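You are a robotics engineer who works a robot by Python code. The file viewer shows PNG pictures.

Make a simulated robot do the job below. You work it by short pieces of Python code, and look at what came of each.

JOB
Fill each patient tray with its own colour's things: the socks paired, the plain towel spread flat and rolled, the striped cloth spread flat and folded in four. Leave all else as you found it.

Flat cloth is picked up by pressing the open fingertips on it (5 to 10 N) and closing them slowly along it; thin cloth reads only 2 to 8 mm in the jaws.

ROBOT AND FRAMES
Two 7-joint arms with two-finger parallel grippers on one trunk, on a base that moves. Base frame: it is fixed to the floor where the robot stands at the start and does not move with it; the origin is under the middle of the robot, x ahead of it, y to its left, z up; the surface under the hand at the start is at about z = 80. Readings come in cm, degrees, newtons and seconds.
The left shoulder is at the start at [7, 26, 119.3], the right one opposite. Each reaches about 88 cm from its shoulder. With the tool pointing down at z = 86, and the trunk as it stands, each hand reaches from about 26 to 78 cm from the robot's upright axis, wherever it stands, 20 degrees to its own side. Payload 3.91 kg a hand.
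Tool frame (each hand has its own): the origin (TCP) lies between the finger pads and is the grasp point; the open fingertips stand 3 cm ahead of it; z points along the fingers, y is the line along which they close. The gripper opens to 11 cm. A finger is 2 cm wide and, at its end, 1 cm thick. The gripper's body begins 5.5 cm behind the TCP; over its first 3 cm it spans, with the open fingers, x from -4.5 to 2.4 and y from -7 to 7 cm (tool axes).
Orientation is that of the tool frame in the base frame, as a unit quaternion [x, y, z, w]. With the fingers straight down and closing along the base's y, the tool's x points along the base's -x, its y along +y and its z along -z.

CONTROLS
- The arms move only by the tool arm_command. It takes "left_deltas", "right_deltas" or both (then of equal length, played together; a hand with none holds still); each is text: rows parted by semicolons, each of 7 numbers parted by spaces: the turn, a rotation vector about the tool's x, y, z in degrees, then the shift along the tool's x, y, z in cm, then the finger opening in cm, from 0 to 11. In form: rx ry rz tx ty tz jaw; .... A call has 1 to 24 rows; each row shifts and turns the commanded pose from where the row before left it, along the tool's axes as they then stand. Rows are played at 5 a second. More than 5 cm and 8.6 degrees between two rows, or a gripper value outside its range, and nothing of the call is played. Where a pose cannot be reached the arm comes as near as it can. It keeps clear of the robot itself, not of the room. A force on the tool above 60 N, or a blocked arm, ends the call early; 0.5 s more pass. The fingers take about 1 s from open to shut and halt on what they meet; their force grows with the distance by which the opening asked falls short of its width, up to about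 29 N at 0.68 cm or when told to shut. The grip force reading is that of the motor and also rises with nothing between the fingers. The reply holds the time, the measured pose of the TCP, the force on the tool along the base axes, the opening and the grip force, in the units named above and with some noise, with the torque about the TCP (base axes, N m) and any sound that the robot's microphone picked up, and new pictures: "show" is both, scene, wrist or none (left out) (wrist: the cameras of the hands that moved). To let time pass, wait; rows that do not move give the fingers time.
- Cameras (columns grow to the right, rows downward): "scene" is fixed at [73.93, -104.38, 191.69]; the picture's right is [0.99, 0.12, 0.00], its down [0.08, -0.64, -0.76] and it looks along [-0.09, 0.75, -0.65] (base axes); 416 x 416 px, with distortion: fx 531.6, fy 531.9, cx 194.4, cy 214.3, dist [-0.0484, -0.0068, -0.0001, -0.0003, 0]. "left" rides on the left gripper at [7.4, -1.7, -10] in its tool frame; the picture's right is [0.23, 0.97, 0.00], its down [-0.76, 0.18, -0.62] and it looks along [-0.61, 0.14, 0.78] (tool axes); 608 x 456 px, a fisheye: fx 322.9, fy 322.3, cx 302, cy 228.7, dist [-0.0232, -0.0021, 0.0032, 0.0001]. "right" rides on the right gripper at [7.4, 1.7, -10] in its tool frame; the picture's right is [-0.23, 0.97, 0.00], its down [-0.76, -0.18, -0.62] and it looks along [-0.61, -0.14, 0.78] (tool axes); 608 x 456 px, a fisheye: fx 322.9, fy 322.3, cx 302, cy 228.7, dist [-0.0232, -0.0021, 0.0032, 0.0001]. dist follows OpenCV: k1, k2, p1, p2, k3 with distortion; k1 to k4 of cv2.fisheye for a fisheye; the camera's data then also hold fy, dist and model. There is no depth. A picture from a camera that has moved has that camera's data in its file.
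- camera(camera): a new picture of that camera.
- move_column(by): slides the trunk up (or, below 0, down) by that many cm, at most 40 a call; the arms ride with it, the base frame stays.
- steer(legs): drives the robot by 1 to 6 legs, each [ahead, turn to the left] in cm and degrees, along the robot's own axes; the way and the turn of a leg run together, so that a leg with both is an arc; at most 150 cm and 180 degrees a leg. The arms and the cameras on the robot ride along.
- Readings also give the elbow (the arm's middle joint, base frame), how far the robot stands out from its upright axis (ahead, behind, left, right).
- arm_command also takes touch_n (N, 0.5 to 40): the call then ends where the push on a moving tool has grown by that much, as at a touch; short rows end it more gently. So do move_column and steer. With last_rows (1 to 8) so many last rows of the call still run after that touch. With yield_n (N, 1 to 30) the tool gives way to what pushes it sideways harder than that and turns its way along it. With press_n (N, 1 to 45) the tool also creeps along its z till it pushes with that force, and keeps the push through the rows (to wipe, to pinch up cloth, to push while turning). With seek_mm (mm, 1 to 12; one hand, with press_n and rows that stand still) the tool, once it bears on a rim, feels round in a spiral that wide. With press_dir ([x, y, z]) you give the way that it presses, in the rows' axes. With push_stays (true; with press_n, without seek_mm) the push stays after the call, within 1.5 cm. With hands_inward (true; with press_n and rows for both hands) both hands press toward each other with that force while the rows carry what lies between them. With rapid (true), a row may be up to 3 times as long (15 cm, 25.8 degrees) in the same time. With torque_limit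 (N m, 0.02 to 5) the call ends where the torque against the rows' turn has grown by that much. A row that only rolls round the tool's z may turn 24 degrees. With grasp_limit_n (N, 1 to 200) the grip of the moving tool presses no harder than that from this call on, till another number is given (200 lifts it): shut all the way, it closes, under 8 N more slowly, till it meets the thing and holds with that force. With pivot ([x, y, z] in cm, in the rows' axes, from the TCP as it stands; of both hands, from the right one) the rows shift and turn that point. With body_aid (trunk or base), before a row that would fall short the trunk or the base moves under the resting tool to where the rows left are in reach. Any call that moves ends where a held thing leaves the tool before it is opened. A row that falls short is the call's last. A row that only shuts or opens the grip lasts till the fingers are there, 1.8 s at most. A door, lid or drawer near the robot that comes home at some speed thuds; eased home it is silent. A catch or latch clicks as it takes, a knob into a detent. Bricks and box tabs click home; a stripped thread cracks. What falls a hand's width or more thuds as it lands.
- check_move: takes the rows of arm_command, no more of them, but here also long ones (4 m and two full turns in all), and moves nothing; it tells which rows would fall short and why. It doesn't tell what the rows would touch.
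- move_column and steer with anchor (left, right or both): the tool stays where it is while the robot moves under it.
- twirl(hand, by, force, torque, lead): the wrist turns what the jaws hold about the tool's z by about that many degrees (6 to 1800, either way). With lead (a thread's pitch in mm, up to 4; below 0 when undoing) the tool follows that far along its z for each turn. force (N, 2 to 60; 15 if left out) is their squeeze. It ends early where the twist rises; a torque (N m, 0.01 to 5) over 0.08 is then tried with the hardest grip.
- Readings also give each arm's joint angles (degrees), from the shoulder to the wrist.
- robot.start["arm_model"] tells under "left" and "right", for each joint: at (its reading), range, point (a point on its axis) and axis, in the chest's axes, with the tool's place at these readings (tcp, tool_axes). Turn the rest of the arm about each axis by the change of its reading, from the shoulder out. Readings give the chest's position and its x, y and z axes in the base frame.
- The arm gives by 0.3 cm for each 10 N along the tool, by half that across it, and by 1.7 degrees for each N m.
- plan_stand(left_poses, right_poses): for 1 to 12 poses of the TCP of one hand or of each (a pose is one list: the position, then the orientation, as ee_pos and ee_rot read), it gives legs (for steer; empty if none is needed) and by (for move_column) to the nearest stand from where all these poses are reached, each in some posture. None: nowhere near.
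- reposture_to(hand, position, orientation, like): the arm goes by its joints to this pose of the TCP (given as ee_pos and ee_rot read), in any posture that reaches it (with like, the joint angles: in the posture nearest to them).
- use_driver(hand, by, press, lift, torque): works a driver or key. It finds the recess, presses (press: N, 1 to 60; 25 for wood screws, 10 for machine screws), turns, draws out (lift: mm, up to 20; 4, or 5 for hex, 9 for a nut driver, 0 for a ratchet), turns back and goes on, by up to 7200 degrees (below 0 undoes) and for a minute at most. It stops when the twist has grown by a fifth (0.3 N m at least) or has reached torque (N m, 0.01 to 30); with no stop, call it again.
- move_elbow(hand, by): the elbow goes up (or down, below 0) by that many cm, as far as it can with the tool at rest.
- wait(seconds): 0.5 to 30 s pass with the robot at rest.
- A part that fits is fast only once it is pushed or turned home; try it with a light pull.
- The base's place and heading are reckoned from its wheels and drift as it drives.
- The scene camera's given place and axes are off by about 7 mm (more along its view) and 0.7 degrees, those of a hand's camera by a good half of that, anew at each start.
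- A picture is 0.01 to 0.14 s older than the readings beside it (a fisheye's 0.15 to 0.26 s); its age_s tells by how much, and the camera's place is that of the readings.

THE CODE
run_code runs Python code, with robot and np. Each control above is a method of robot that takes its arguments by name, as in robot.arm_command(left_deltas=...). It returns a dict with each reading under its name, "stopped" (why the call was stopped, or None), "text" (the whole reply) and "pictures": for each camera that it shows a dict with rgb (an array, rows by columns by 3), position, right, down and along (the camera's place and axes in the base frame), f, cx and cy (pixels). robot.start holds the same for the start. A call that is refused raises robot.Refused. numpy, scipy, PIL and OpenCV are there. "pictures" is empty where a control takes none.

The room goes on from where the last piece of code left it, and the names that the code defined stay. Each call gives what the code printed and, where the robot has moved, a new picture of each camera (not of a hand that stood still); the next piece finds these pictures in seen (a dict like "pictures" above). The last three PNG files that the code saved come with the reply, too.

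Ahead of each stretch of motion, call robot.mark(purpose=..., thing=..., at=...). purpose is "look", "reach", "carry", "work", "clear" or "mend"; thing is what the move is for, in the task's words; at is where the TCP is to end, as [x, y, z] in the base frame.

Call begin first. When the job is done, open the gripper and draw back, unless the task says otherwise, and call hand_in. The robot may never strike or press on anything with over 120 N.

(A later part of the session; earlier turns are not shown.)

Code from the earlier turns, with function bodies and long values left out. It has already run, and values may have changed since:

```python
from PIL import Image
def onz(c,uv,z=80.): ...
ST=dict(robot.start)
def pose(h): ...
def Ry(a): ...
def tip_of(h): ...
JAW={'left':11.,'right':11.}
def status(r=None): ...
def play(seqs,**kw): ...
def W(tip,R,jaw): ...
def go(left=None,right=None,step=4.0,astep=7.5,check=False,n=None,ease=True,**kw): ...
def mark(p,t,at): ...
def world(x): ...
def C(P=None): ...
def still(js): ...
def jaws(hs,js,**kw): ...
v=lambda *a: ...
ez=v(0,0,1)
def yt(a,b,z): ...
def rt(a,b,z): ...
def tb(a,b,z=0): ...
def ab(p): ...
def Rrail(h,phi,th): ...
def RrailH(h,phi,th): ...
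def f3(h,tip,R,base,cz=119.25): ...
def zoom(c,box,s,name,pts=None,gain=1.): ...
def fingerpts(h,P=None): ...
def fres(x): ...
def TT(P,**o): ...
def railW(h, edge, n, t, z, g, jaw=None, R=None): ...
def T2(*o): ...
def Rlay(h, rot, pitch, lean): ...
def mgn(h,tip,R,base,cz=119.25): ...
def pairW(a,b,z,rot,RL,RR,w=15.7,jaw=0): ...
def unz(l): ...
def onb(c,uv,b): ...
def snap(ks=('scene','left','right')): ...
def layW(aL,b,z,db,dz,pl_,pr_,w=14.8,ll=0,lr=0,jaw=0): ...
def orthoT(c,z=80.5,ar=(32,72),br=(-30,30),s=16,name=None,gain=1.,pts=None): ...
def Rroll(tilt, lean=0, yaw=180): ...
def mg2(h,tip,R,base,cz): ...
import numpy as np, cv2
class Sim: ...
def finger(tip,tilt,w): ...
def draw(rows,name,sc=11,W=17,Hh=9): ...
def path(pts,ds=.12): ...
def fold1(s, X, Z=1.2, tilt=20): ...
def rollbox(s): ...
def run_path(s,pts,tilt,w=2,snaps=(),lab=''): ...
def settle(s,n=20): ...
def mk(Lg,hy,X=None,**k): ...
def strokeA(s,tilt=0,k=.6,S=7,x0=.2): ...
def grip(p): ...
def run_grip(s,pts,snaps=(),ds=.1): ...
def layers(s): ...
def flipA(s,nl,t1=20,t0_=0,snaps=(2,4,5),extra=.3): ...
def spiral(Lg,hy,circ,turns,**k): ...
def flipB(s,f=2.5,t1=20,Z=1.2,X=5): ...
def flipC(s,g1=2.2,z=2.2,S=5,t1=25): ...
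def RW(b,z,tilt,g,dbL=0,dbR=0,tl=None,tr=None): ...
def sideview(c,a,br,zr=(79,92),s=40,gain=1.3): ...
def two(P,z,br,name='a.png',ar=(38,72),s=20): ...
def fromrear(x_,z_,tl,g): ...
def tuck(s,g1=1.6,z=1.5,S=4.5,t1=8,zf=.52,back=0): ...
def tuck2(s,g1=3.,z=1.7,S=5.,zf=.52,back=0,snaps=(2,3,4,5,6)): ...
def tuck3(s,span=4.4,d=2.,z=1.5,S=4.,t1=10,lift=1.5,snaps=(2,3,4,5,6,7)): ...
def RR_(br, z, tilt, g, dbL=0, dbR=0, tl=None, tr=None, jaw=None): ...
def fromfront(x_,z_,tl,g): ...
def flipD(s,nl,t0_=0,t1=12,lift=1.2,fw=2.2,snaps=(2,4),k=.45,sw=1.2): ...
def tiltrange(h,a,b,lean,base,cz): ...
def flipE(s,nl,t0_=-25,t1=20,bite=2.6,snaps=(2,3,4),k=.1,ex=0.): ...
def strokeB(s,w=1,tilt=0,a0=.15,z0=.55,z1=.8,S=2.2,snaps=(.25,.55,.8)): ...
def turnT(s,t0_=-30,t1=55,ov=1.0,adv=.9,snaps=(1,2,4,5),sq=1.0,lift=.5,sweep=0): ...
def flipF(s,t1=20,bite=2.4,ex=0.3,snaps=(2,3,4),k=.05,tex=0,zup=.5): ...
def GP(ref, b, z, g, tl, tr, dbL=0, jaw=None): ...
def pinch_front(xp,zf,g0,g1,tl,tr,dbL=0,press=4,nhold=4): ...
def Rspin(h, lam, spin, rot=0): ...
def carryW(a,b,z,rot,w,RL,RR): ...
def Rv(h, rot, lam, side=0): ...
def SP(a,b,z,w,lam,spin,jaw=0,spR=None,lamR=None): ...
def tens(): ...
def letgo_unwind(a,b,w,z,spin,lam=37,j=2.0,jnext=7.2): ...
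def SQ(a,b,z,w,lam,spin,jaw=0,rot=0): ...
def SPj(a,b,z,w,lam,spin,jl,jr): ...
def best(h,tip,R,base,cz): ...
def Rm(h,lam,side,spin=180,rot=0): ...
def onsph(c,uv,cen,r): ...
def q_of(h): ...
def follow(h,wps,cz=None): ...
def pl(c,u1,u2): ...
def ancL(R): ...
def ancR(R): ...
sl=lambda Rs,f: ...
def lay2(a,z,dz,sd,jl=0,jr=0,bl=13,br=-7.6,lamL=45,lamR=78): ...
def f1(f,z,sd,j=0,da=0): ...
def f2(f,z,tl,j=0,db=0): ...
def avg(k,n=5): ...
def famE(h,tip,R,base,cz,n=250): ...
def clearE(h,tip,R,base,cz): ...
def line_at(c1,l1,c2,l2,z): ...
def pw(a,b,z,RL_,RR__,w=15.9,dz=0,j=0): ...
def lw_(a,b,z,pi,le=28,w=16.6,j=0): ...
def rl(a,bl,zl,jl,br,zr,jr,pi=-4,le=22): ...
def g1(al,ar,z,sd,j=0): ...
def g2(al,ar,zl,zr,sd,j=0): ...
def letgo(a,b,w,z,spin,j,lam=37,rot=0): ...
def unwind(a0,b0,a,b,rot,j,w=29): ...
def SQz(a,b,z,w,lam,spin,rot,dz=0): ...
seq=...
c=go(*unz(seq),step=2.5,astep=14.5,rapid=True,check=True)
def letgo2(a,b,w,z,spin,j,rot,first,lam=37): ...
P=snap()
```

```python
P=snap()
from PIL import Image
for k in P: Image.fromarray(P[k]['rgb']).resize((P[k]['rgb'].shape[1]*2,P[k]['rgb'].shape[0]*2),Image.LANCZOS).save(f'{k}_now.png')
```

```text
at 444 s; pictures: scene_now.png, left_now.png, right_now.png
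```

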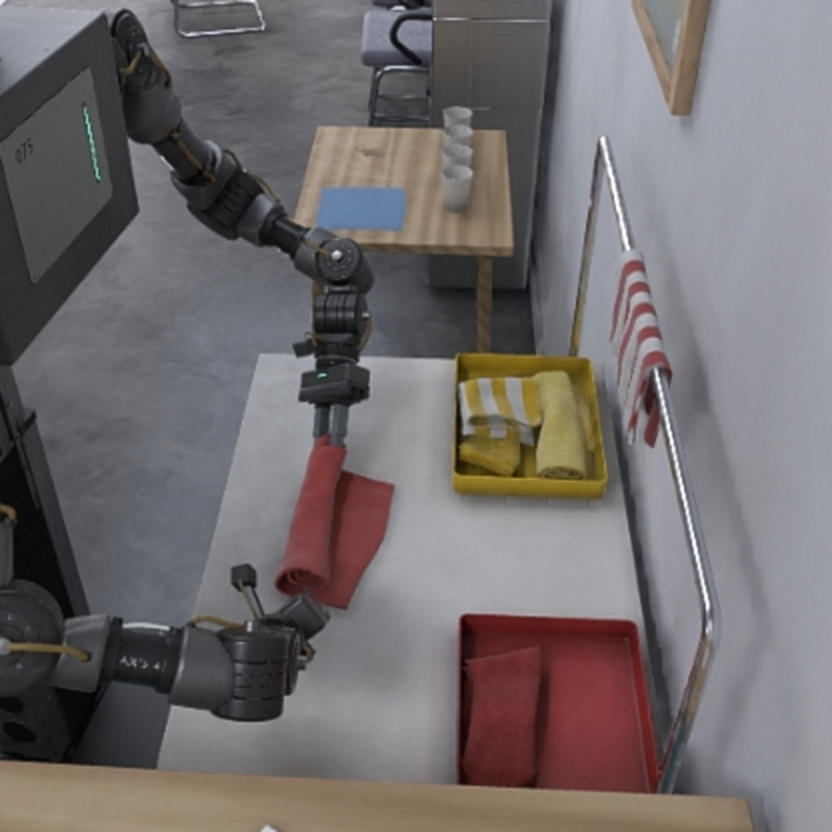

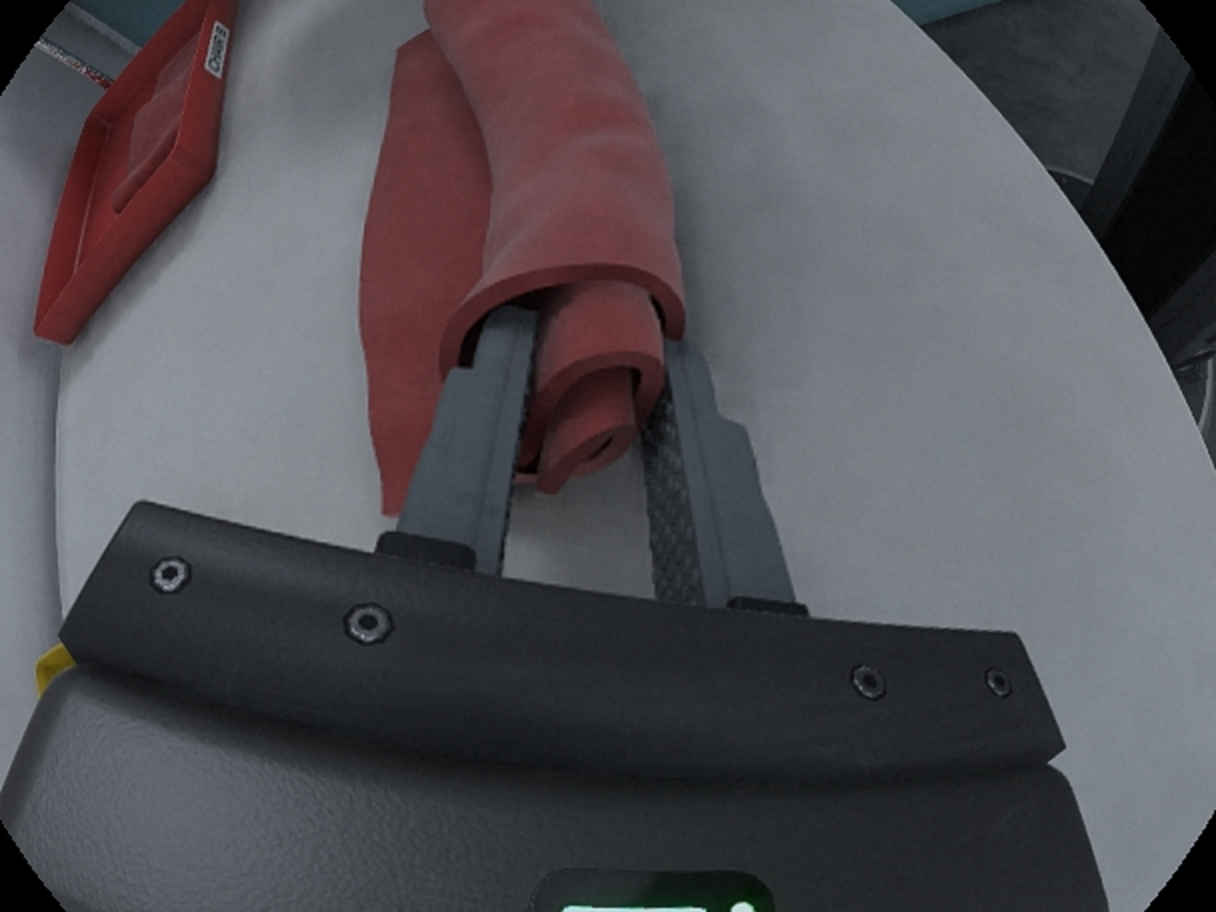

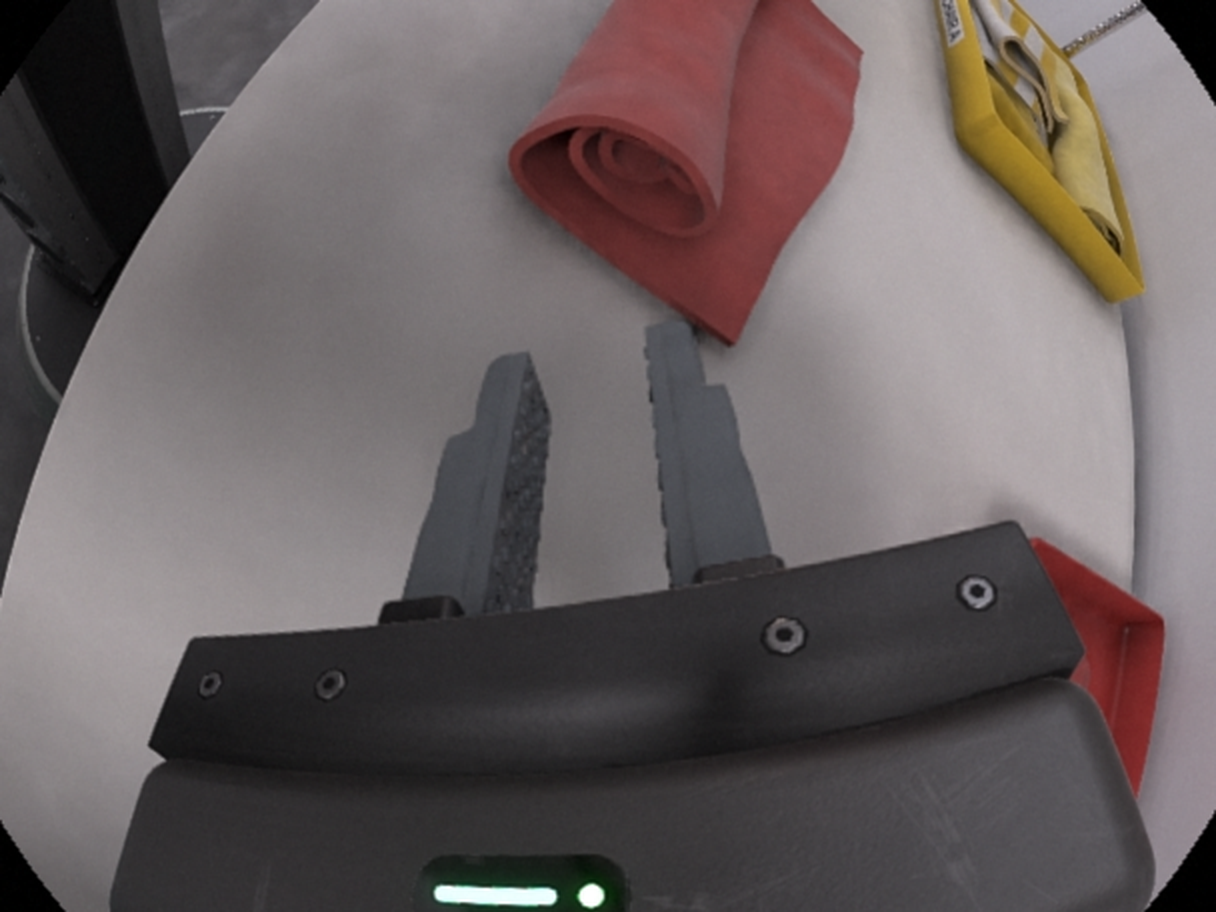

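```python
P={k:avg(k,4) for k in('scene','left','right')}
for nm,uv,zs in[('core corner',(275,246),(82,83,84,85,86)),('core top',(305,215),(84,85,86,87)),('2nd top',(300,177),(85,86,87)),('outer top',(285,133),(86,87,88)),('tail L',(193,257),(80.5,)),('tail R',(199,24),(80.5,))]:
    print(nm,[ab(onz(P['left'],uv,z)[0]).round(1) for z in zs])
for nm,uv,zs in[('outer top',(290,60),(84,85,86)),('outer near',(255,80),(82,83,84)),('outer far',(360,105),(82,83)),('2nd',(345,118),(81,82)),('tail R',(366,172),(80.4,)),('tail L',(431,26),(80.5,)),('core',(315,75),(82,83,84))]:
    print('R',nm,[ab(onz(P['right'],uv,z)[0]).round(1) for z in zs])
zoom(P['scene'],(125,195,215,315),9,'a.png')
two(P,83,(-22,18),'b.png',ar=(40,68),s=16)
```

```text
core corner [array([54., 10., 82.]), array([53.6, 10.4, 83. ]), array([53.2, 10.7, 84. ]), array([52.8, 11. , 85. ]), array([52.3, 11.3, 86. ])]
core top [array([51.2,  9.9, 84. ]), array([51. , 10.3, 85. ]), array([50.7, 10.6, 86. ]), array([50.4, 11. , 87. ])]
2nd top [array([50.5,  8.5, 85. ]), array([50.3,  9. , 86. ]), array([50. ,  9.5, 87. ])]
outer top [array([50.2,  6.7, 86. ]), array([49.9,  7.4, 87. ]), array([49.7,  8.1, 88. ])]
tail L [array([60.9,  7.8, 80.5])]
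tail R [array([ 55.5, -15.5,  80.5])]
R outer top [array([ 47.4, -13.7,  84. ]), array([ 47.4, -14.6,  85. ]), array([ 47.3, -15.6,  86. ])]
R outer near [array([ 46.1, -14.7,  82. ]), array([ 46.1, -15.4,  83. ]), array([ 46.1, -16.2,  84. ])]
R outer far [array([ 53.4, -12.6,  82. ]), array([ 53. , -13.5,  83. ])]
R 2nd [array([ 52.9, -13.5,  81. ]), array([ 52.6, -14.3,  82. ])]
R tail R [array([ 55.8, -16.5,  80.4])]
R tail L [array([61. ,  7.4, 80.5])]
R core [array([ 49.6, -12. ,  82. ]), array([ 49.4, -13. ,  83. ]), array([ 49.2, -13.9,  84. ])]
at 444 s; pictures: a.png, b.png
```

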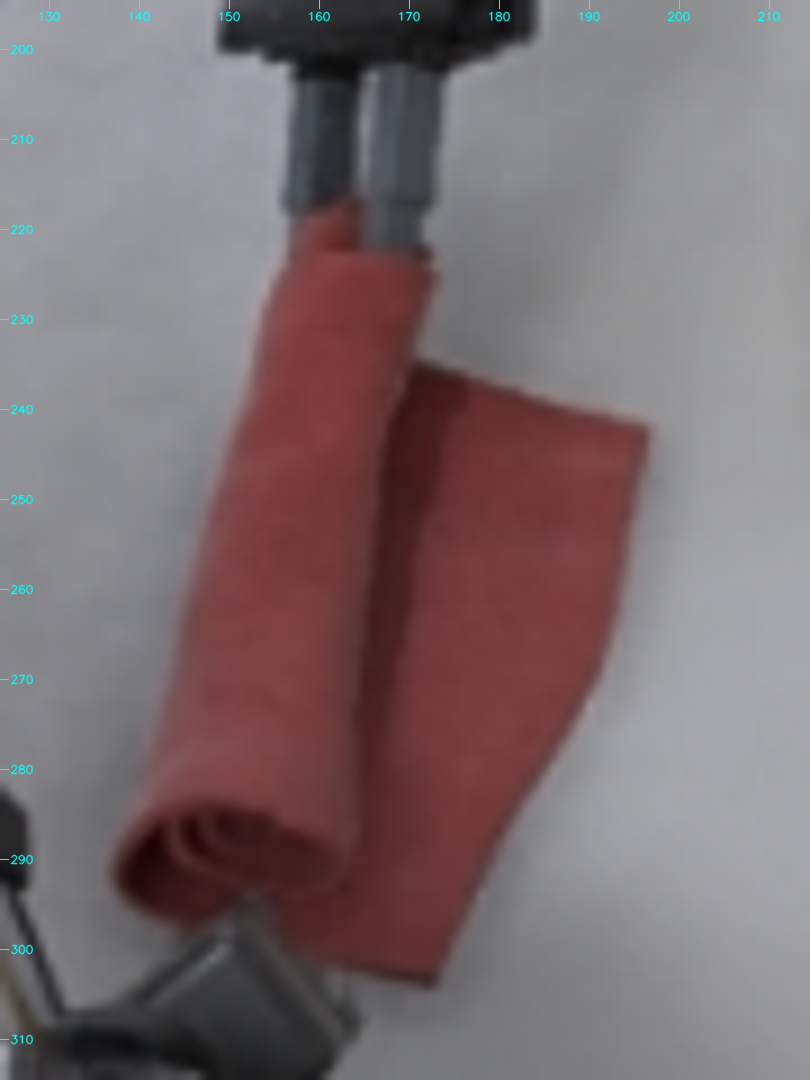

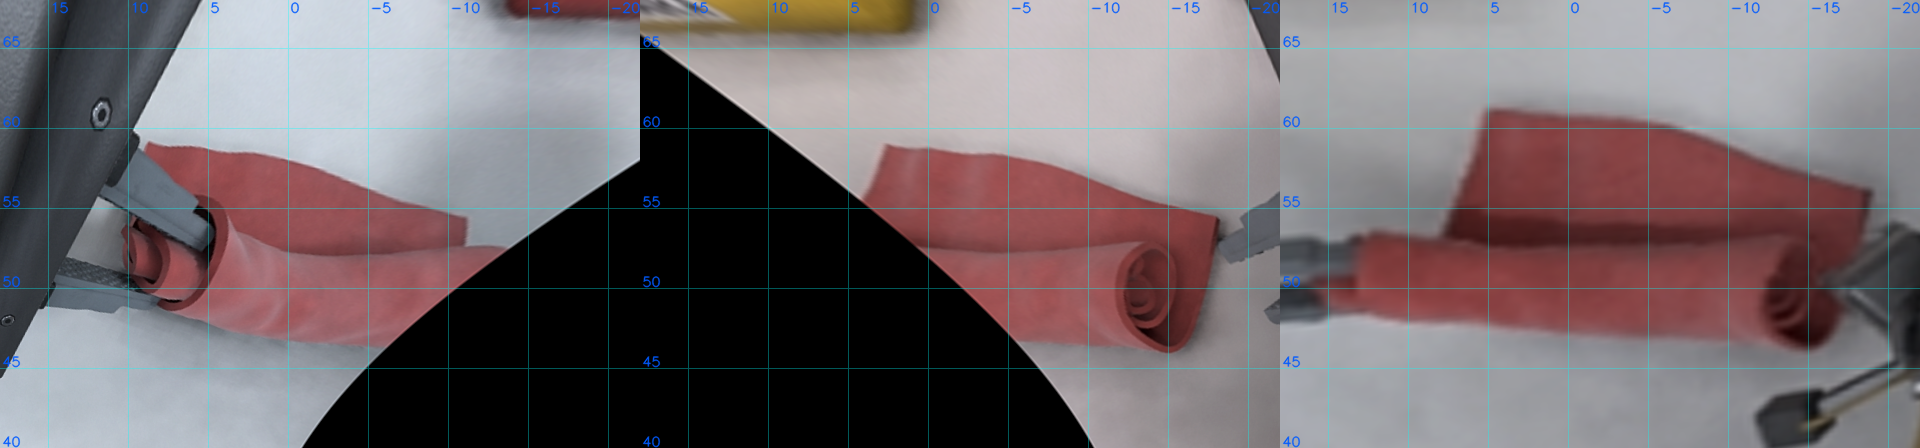

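```python
tl=ab(tip_of('left'));print(tl)
wr=[W(tb(50,-21.3,86.6),Rspin('right',41,255,0),5),W(tb(49.8,-18.5,87),Rspin('right',42,195,0),8),W(tb(49.7,-14.3,84.8),Rspin('right',42,178,0),8.9),W(tb(49.7,-10.3,81.45),Rspin('right',42,178,0),8.9)]
RL0=pose('left')[1]
wl=[W(tb(50.9,8.4,85.0),RL0,2.6),W(tb(50.9,8.1,84.2),RL0,2.6),W(tb(50.9,7.8,83.4),RL0,2.6),W(tb(50.9,7.7,83.0),RL0,2.6)]
follow('right',wr)
c=go(wl,wr,astep=14,rapid=True,check=True);print(c['text'][:600])
```

```text
[50.92  8.62 85.38]
right [ 32  35 -53  79 -65   6  84] mg 19 elbow [ 29. -50. 114.]
right [ 36  36 -64  84 -56   6  32] mg 28 elbow [ 30. -50. 115.]
right [ 36  31 -69  81 -51   4  16] mg 32 elbow [ 31. -48. 113.]
right [ 35  25 -71  74 -48   3  13] mg 36 elbow [ 32. -44. 112.]
13 rows; every row is in reach
every row is in reach
at 444 s; pictures: scene
```

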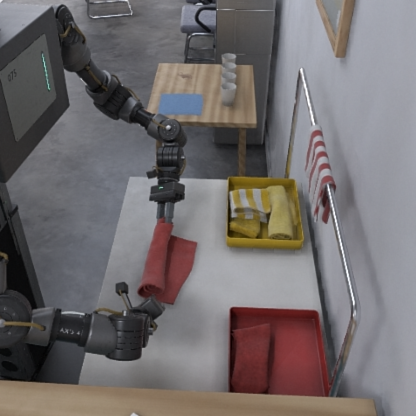

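```python
mark('reach','red plain towel',wr[2][0])
go([wl[0],wl[2],wl[3]],wr[:3],astep=19,rapid=True);status();print(ab(ST['right_elbow']))
P=snap()
two(P,83,(-22,18),'b.png',ar=(40,68),s=16)
```

```text
left tip [50.33 10.92 82.99] gap 2.63 F [-1.4, -1.8, -0.2] gripF 0.0 q [8.0, 32.2, -29.0, 84.8, -60.0, -2.8, 144.1]
right tip [ 50.57 -11.06  84.84] gap 8.94 F [0.8, 0.3, 0.1] gripF 0.1 q [35.4, 31.4, -67.4, 81.6, -51.6, 4.1, 15.0]
t 446.0 stopped None base [10.68, -0.04, -5.8] chest z 140.16
[ 30.79 -47.59 113.3 ]
at 446 s; pictures: scene, right, left, b.png
```

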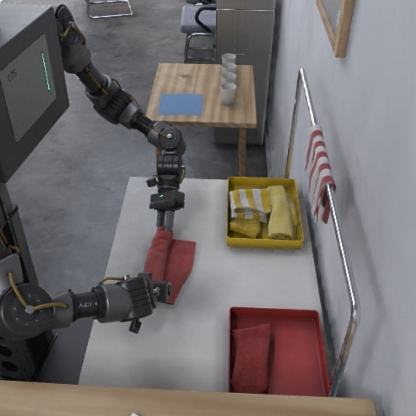

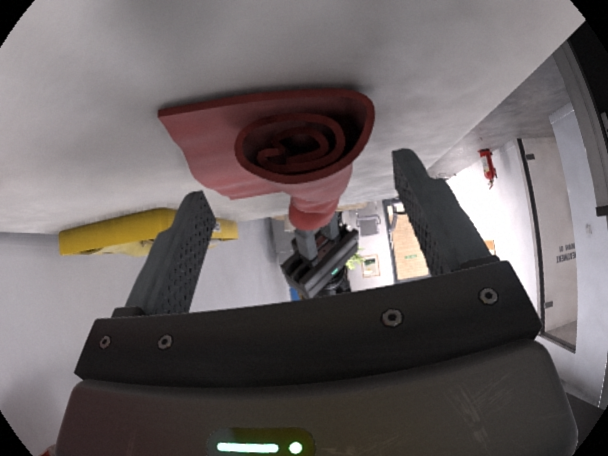

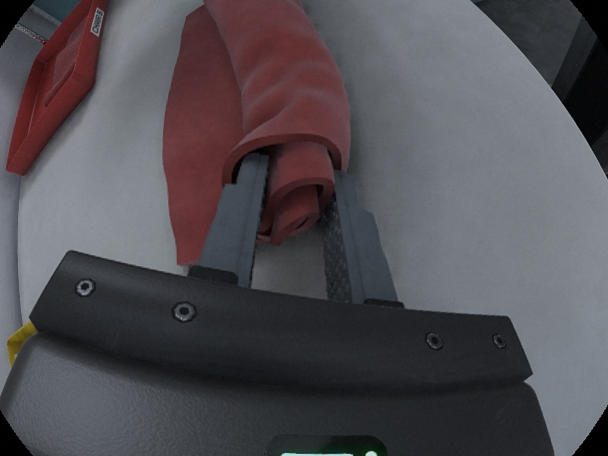

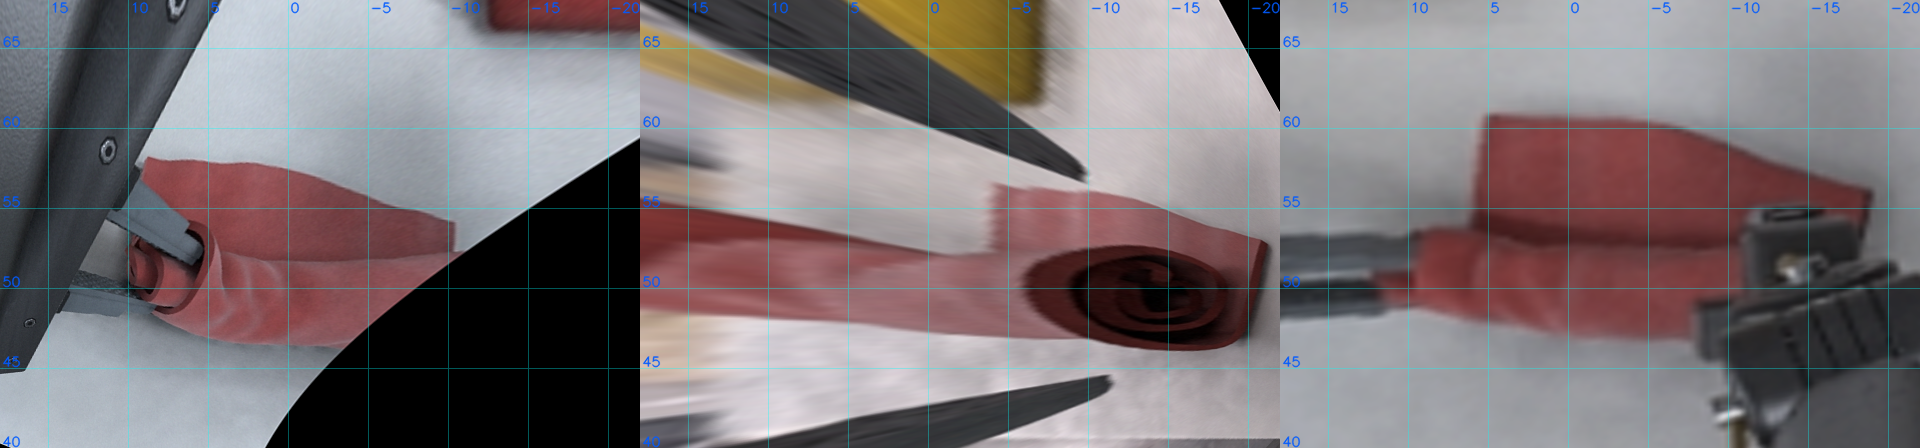

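```python
g=W(tb(49.6,-10.4,81.45),Rspin('right',42,178,0),8.9)
mark('reach','red plain towel',g[0])
go(None,[g],step=2.5)
jaws(['right'],[6,3.5,0]);status()
wl=[W(tb(50.9,7.9,82.6),RL0,3.5),W(tb(50.9,9.2,82.6),RL0,3.7),W(tb(50.9,12,83.2),RL0,3.7),W(tb(50.9,15.5,85),Rspin('left',39,305,-2),4.2)]
mark('clear','red plain towel',wl[-1][0])
go(wl,None,step=1.6);status()
```

```text
left tip [50.28 10.97 82.98] gap 2.63 F [-1.2, -1.6, -0.4] gripF 0.5 q [7.9, 32.2, -28.9, 84.8, -60.0, -2.8, 144.1]
right tip [50.16 -7.23 81.49] gap 1.89 F [0.7, -0.7, 1.4] gripF 9.3 q [34.2, 25.1, -69.5, 74.4, -49.1, 2.8, 12.5]
t 452.1 stopped None base [10.68, -0.04, -5.8] chest z 140.16
left tip [49.77 18.69 85.01] gap 4.12 F [-1.3, -2.0, -0.6] gripF 0.1 q [5.8, 42.8, -28.1, 89.7, -59.7, 3.4, 134.0]
right tip [50.15 -7.26 81.47] gap 1.89 F [0.8, -0.1, 1.6] gripF 10.4 q [34.2, 25.2, -69.4, 74.6, -49.2, 2.9, 12.5]
t 454.0 stopped None base [10.68, -0.04, -5.8] chest z 140.08
at 454 s; pictures: scene, right, left
```

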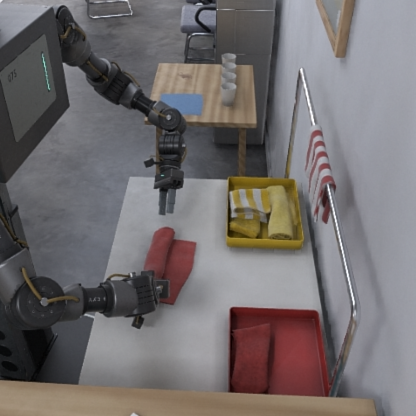

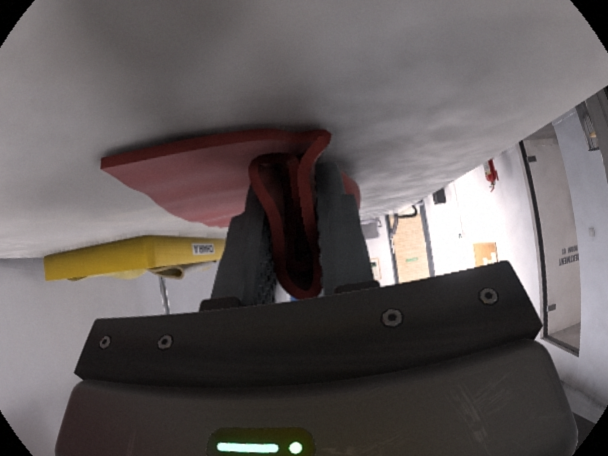

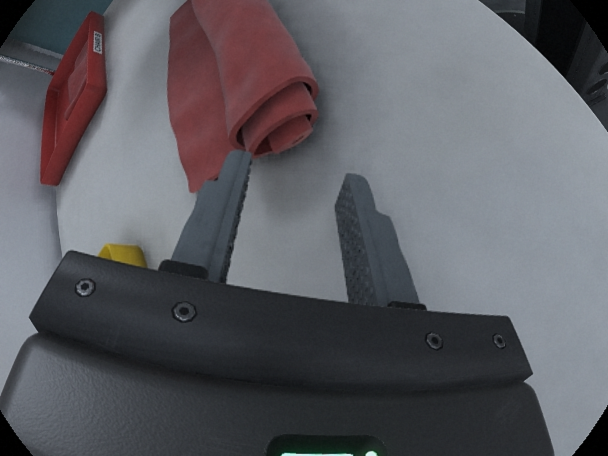

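```python
P={k:avg(k,3) for k in('scene','left')}
zoom(P['left'],(150,0,350,200),5,'a.png')
Image.fromarray(np.hstack([orthoT(P['left'],82.7,(40,66),(-14,16),24,gain=1.4),orthoT(P['scene'],82.7,(40,66),(-14,16),24,gain=1.1)])).save('b.png')
```

```text
at 454 s; pictures: a.png, b.png
```

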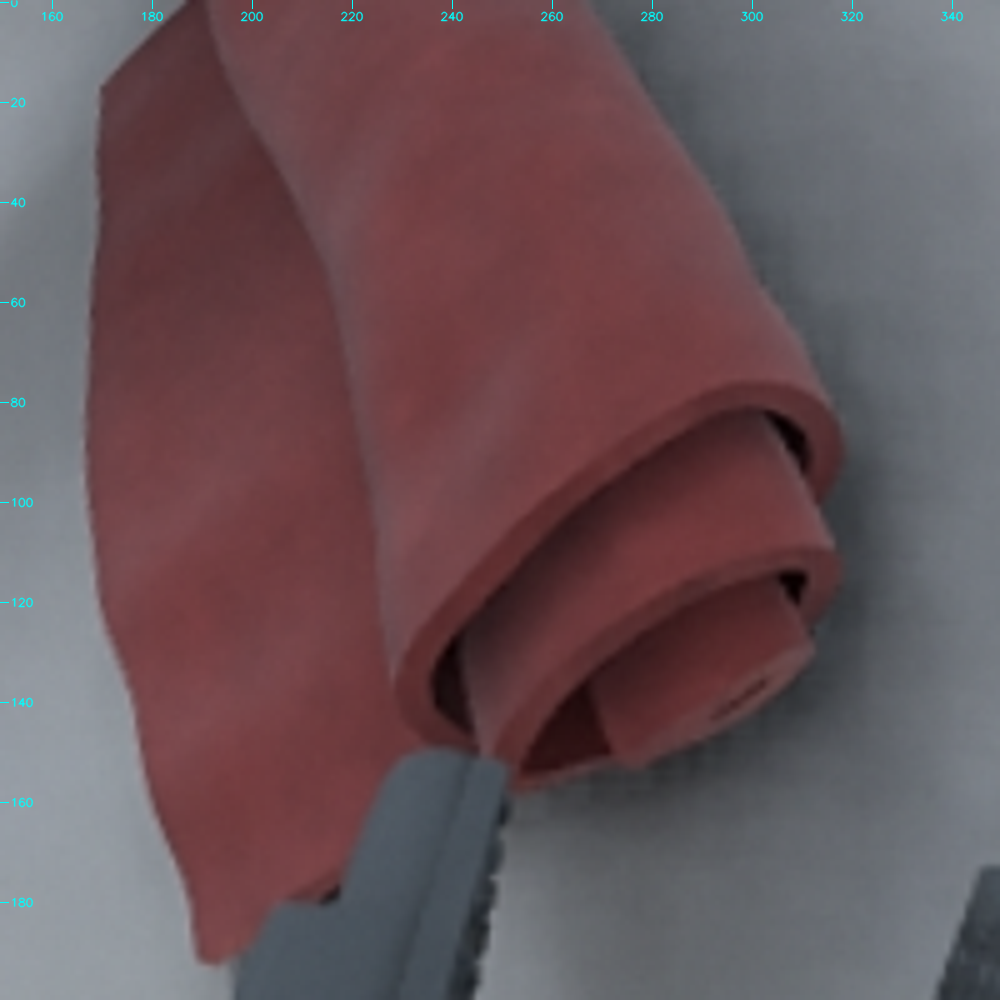

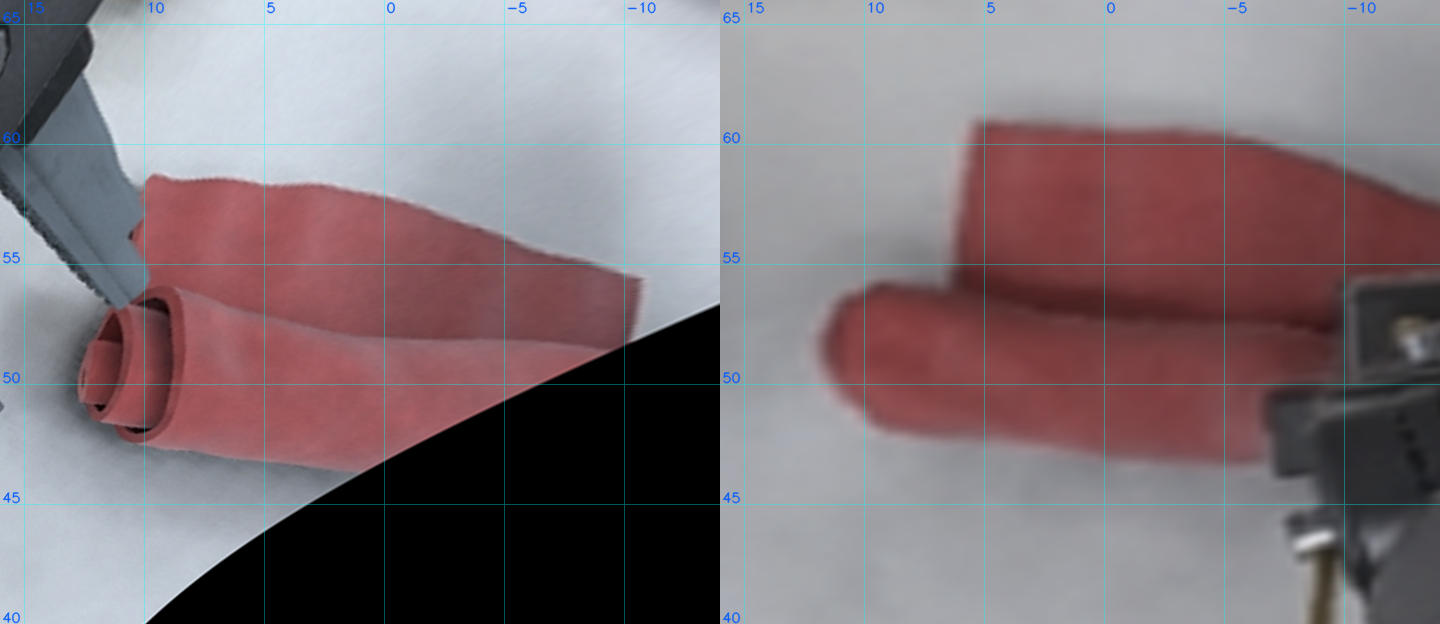

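```python
wl=[W(tb(50.8,16,86.6),Rspin('left',41,245,0),6),W(tb(50.7,14.2,87),Rspin('left',42,192,0),8.4),W(tb(50.65,10.4,84.9),Rspin('left',42,178,0),8.7),W(tb(50.6,6.4,81.45),Rspin('left',42,178,0),8.7)]
follow('left',wl)
c=go(wl,None,astep=14,rapid=True,check=True);print(c['text'][:300])
if 'every row' in c['text']:
    mark('reach','red plain towel',wl[-1][0])
    go(wl,None,astep=19,step=2.6,rapid=True);status()
```

```text
left [  7  49 -36  96 -52   3  82] mg 32 elbow [ 32.  50. 115.]
left [ 12  51 -44  99 -46   1  34] mg 37 elbow [ 34.  50. 115.]
left [ 14  46 -48  96 -44  -2  19] mg 39 elbow [ 35.  47. 113.]
left [ 15  39 -51  89 -42  -4  15] mg 41 elbow [ 35.  44. 111.]
12 rows; every row is in reach
every row is in reach
left tip [50.08  9.69 81.44] gap 8.72 F [-1.1, -1.8, -0.3] gripF 0.1 q [14.8, 38.0, -50.4, 89.3, -42.7, -4.4, 15.0]
right tip [50.15 -7.24 81.47] gap 1.89 F [0.9, -0.4, 1.7] gripF 9.9 q [34.2, 25.2, -69.4, 74.6, -49.2, 2.8, 12.5]
t 456.7 stopped None base [10.68, -0.04, -5.8] chest z 140.08
at 457 s; pictures: scene, left
```

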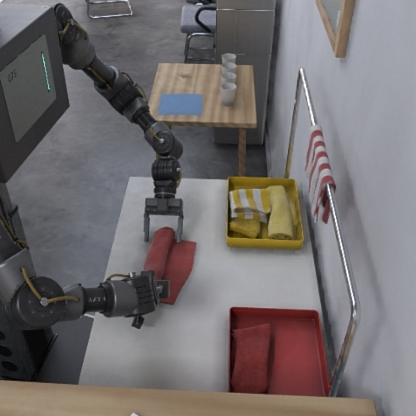

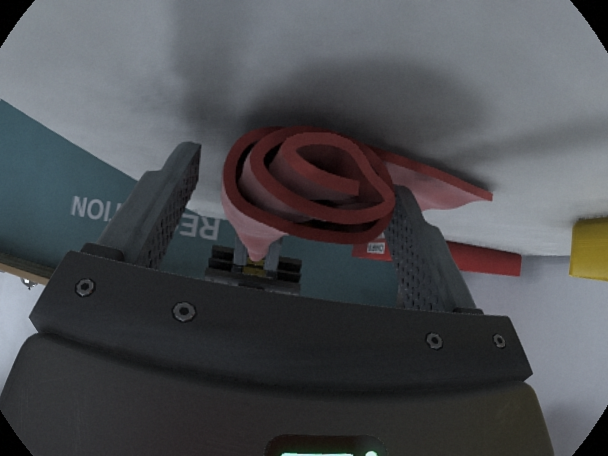

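```python
mark('work','red plain towel',pose('left')[0])
jaws(['left'],[6,3.5,0]);status()
s=[SQ(50.6,-2,85.5,16.8,35,186,0,-2),SQ(51.5,-2,88.5,16.6,24,225,0,-1),SQ(53,-2,89,16.2,20,280,0,0),SQ(53.5,-2,87,16,25,322,0,0),SQ(51.2,-2,83.0,16,32,332,0,0)]
follow('left',unz(s)[0]);follow('right',unz(s)[1])
c=go(*unz(s),astep=12,rapid=True,check=True);print(c['text'][:400])
```

```text
left tip [50.12  9.69 81.56] gap 1.87 F [-1.1, -1.8, 3.2] gripF 8.4 q [15.0, 38.0, -50.3, 89.4, -43.0, -4.3, 15.2]
right tip [50.15 -7.25 81.46] gap 1.89 F [0.8, -0.1, 2.0] gripF 10.0 q [34.2, 25.1, -69.4, 74.5, -49.2, 2.9, 12.5]
t 461.3 stopped None base [10.68, -0.04, -5.8] chest z 140.08
left [ 14  40 -46  92 -46   3  23] mg 38 elbow [ 35.  45. 111.]
left [ 10  38 -36  89 -50  14  57] mg 33 elbow [ 33.  44. 110.]
left [  8  33 -26  83 -59  15 106] mg 24 elbow [ 32.  42. 108.]
left [  8  29 -21  80 -65   7 145] mg 18 elbow [ 32.  40. 107.]
left [  5  27 -21  81 -63  -1 153] mg 19 elbow [ 30.  39. 106.]
right [ 32  27 -64  79 -50   7  22] mg 33 elbow [ 30. -45. 111.]
right [ 30  25 -54  72 -58  17  53] mg 25 elbow [ 30. -44. 110.]
right [ 30  19 -44  60 -70  18  97] mg 14 elbow [ 32. -41. 110.]
right [ 29  15 -37  55 -74   7 134] mg 9 elbow [ 32. -39. 109.]
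right [ 25  15 -36  58 -72  -2 143] mg 12 elbow [ 30. -38. 108.]
15 rows; every row is in reach
every row is in reach
at 461 s; pictures: scene, left
```

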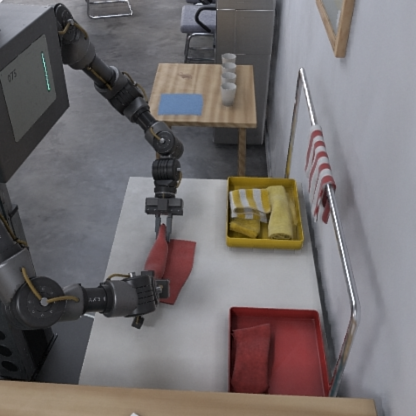

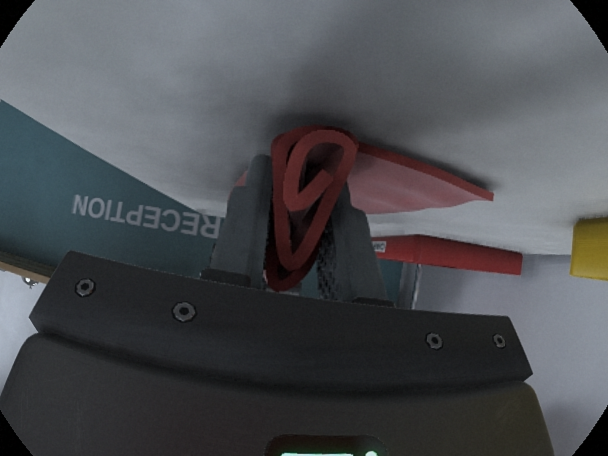

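```python
mark('work','red plain towel',s[-1][0][0])
go(*unz(s),astep=10,step=2.5,rapid=True);status();print(ab(ST['right_elbow']))
P=snap();zoom(P['scene'],(125,195,215,315),8,'a.png')
```

```text
left tip [50.67  8.91 83.07] gap 1.65 F [0.0, -9.3, 1.6] gripF 11.1 q [5.0, 26.3, -20.8, 80.5, -63.1, -1.4, 152.2]
right tip [51.63 -6.28 83.09] gap 1.53 F [1.0, 7.1, 1.0] gripF 10.4 q [26.3, 16.5, -40.9, 59.6, -68.7, 2.4, 145.5]
t 465.8 stopped None base [10.69, -0.04, -5.8] chest z 140.1
[ 30.15 -38.93 108.1 ]
at 466 s; pictures: scene, right, left, a.png
```

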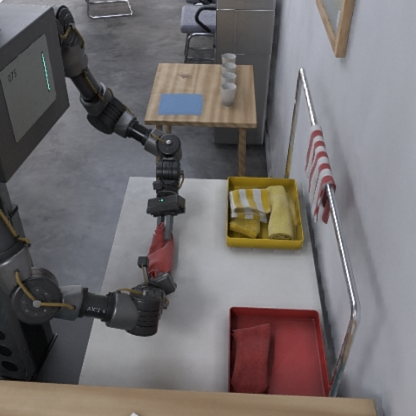

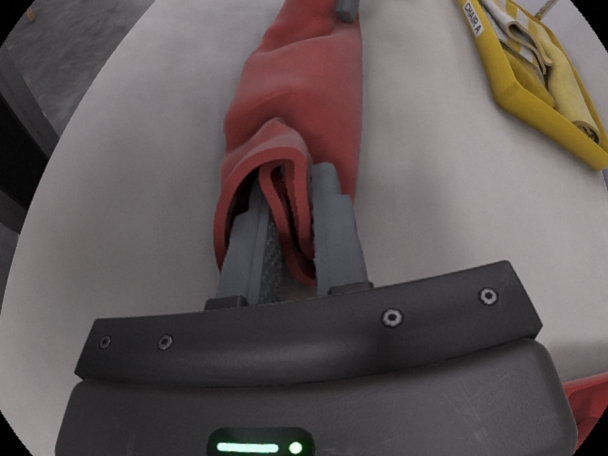

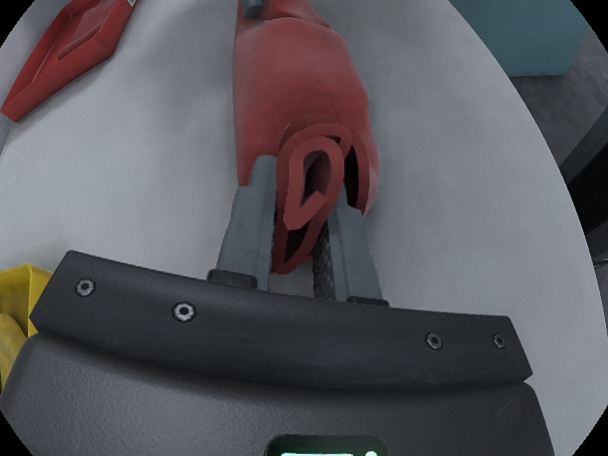

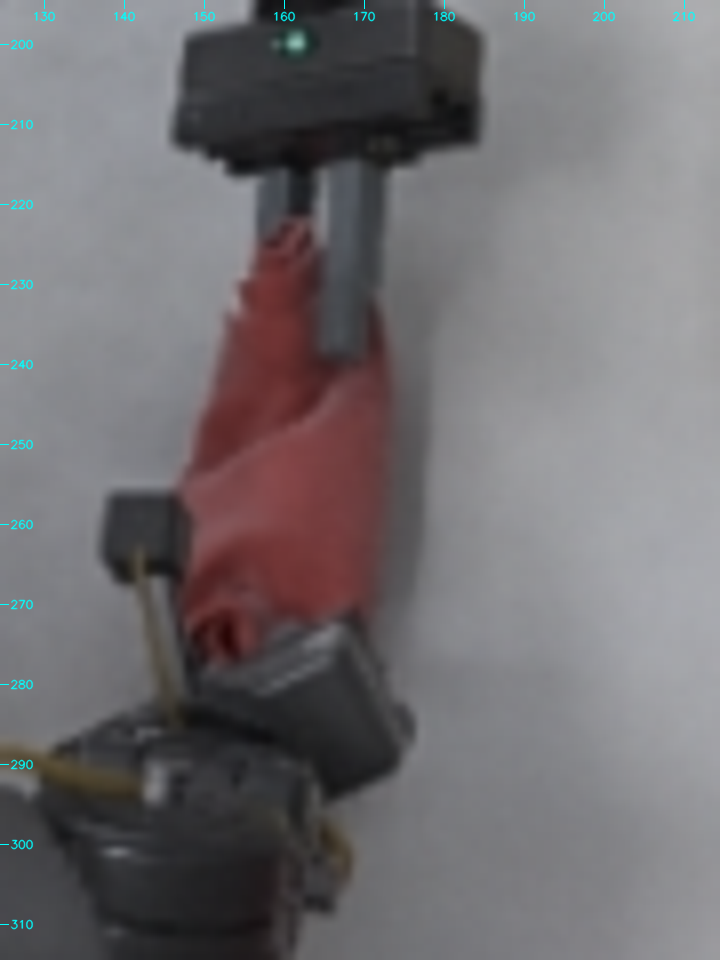

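```python
s1=[SQ(51.9,-2,82.6,15.3,32,332,3.2),SQ(52.9,-2,82.5,16.0,32,332,5.2),SQ(53.0,-2,82.6,21,32,332,5.4),SQ(53.0,-2,83.6,27,33,330,5.4),SQ(52.8,-2,85.5,32,36,320,5.4)]
c=go(*unz(s1),step=1.6,check=True);print(c['text'][:200])
follow('right',unz(s1)[1][-2:])
if 'every row' in c['text']:
    mark('clear','red plain towel',s1[-1][0][0]);go(*unz(s1),step=1.6);status();print(ab(ST['right_elbow']))
    P=snap();two(P,83,(-22,18),'b.png',ar=(40,68),s=16)
```

```text
9 rows; every row is in reach
every row is in reach
right [ 31  20 -42  54 -72   6 141] mg 11 elbow [ 32. -42. 110.]
right [ 31  24 -42  63 -73   4 138] mg 11 elbow [ 31. -44. 111.]
left tip [51.86 17.74 85.43] gap 5.34 F [-1.4, -2.4, -0.6] gripF 0.1 q [5.7, 36.7, -18.9, 85.1, -67.3, 1.0, 145.8]
right tip [ 53.94 -14.86  85.45] gap 5.34 F [0.4, -0.3, 0.0] gripF 0.1 q [32.0, 26.2, -45.7, 64.5, -70.5, 6.2, 139.7]
t 468.2 stopped None base [10.68, -0.04, -5.8] chest z 140.12
[ 31.06 -45.   111.7 ]
at 468 s; pictures: scene, right, left, b.png
```

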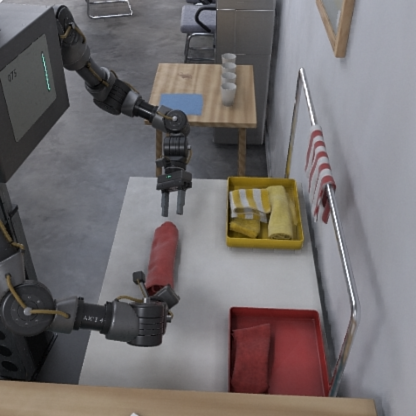

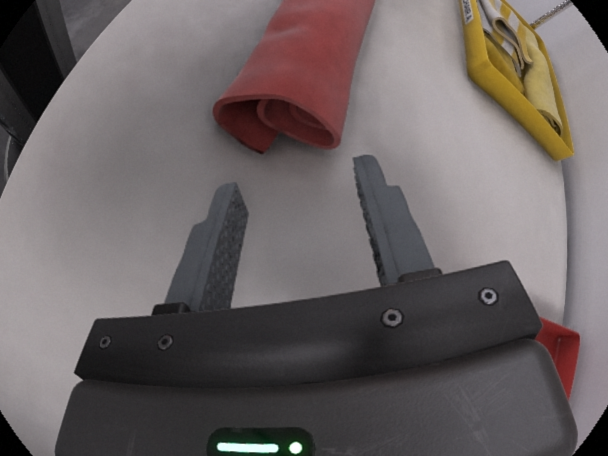

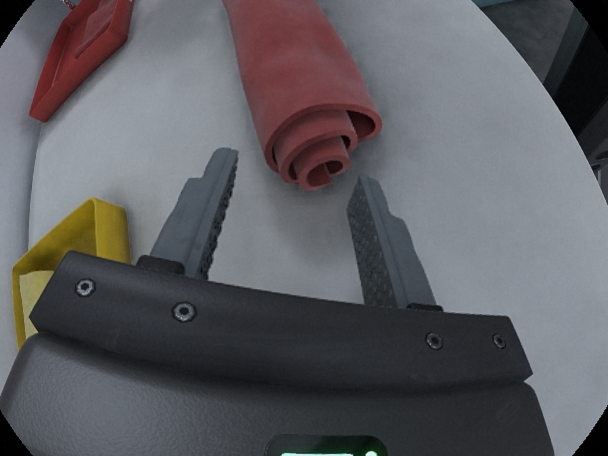

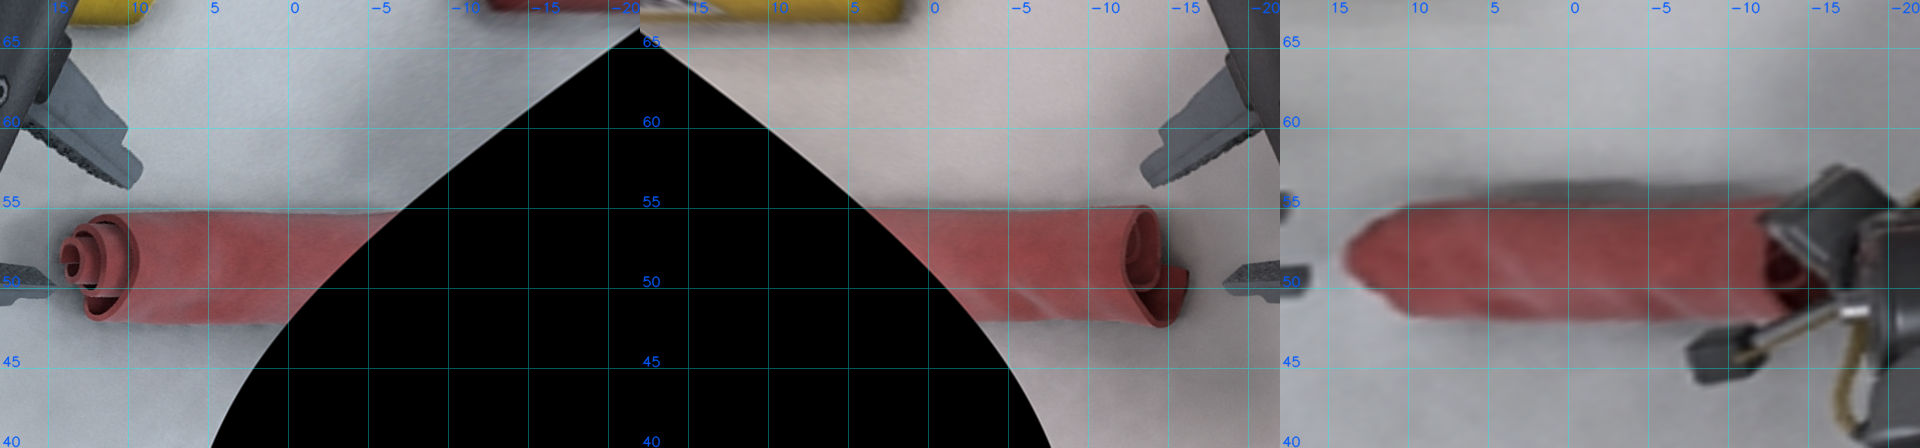

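```python
base=tuple(ST['robot x, y, heading'])
for cz in(140,132,126,120):
    print('cz',cz)
    follow('right',[W(tb(51.5,-17,85),Rm('right',60,0,250),3),W(tb(51.5,-15,80.4),Rm('right',87,0,180),3),W(tb(51.5,-1,80.4),Rm('right',87,0,180),3),W(tb(70,-20,94),Rm('right',87,12,180),3),W(tb(88.4,-34.8,81.5),Rm('right',87,25,180),3)],cz)
    for sp in(180,360):follow('left',[W(tb(51.5,15,83),Rm('left',60,0,(320+sp)/2),3),W(tb(51.5,13,80.4),Rm('left',87,0,sp),3)],cz)
```

```text
cz 140
right [ 40  28 -65  86 -64 -16  96] mg 19 elbow [ 34. -47. 114.]
right [ 52  12 -91  77 -68 -32  49] mg 15 elbow [ 42. -37. 117.]
right [ 51  -9 -93  59 -68 -32  52] mg 14 elbow [ 43. -24. 117.]
right [ 69  11 -84  64 -70 -24  36] mg 14 elbow [ 47. -38. 127.]
right no ik
left [ 13  42 -38  98 -62 -22  95] mg 22 elbow [ 35.  46. 112.]
left [ 33  30 -64  94 -78 -45  55] mg 5 elbow [ 44.  37. 112.]
left no ik
left [   4  -14   26   93  -84 -102  157] mg 0 elbow [ 26.  15. 103.]
cz 132
right [ 44  30 -60  99 -75 -16 110] mg 8 elbow [ 35. -48. 109.]
right [ 57  13 -84  90 -84 -31  63] mg 0 elbow [ 43. -38. 112.]
right [ 57  -7 -88  73 -83 -32  67] mg 1 elbow [ 45. -25. 112.]
right [ 75  13 -80  72 -81 -22  45] mg 3 elbow [ 48. -39. 123.]
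right no ik
left [ 17  46 -34 113 -74 -22 111] mg 10 elbow [ 36.  48. 106.]
left [ 50  34 -80 109 -84 -34  79] mg 0 elbow [ 50.  38. 111.]
left no ik
left [   2  -23   26  112  -53 -114  123] mg 0 elbow [24. 10. 97.]
cz 126
right [ 48  30 -56 107 -83 -14 121] mg 0 elbow [ 37. -49. 105.]
right [ 68  14 -92 100 -83 -21  75] mg 0 elbow [ 47. -39. 112.]
right [ 68  -7 -94  84 -83 -21  81] mg 0 elbow [ 49. -26. 112.]
right [ 86  14 -88  78 -81 -12  53] mg 3 elbow [ 49. -40. 123.]
right no ik
left [ 22  47 -31 122 -83 -18 125] mg 1 elbow [ 39.  48. 102.]
left [ 64  35 -90 120 -84 -26  92] mg 0 elbow [ 54.  38. 112.]
left no ik
left no ik
cz 120
right [ 58  32 -59 114 -84  -7 132] mg 0 elbow [ 39. -50. 103.]
right [ 78  14 -95 108 -83 -13  84] mg 0 elbow [ 48. -40. 112.]
right [ 78  -7 -96  92 -83 -12  89] mg 0 elbow [ 50. -26. 112.]
right [ 94  14 -91  80 -82  -5  57] mg 2 elbow [ 49. -40. 123.]
right no ik
left [ 33  52 -36 131 -84 -11 138] mg 0 elbow [ 42.  50. 101.]
left [ 76  35 -95 128 -84 -17 102] mg 0 elbow [ 56.  37. 112.]
left no ik
left no ik
at 468 s; pictures: none, as the robot has not moved
```

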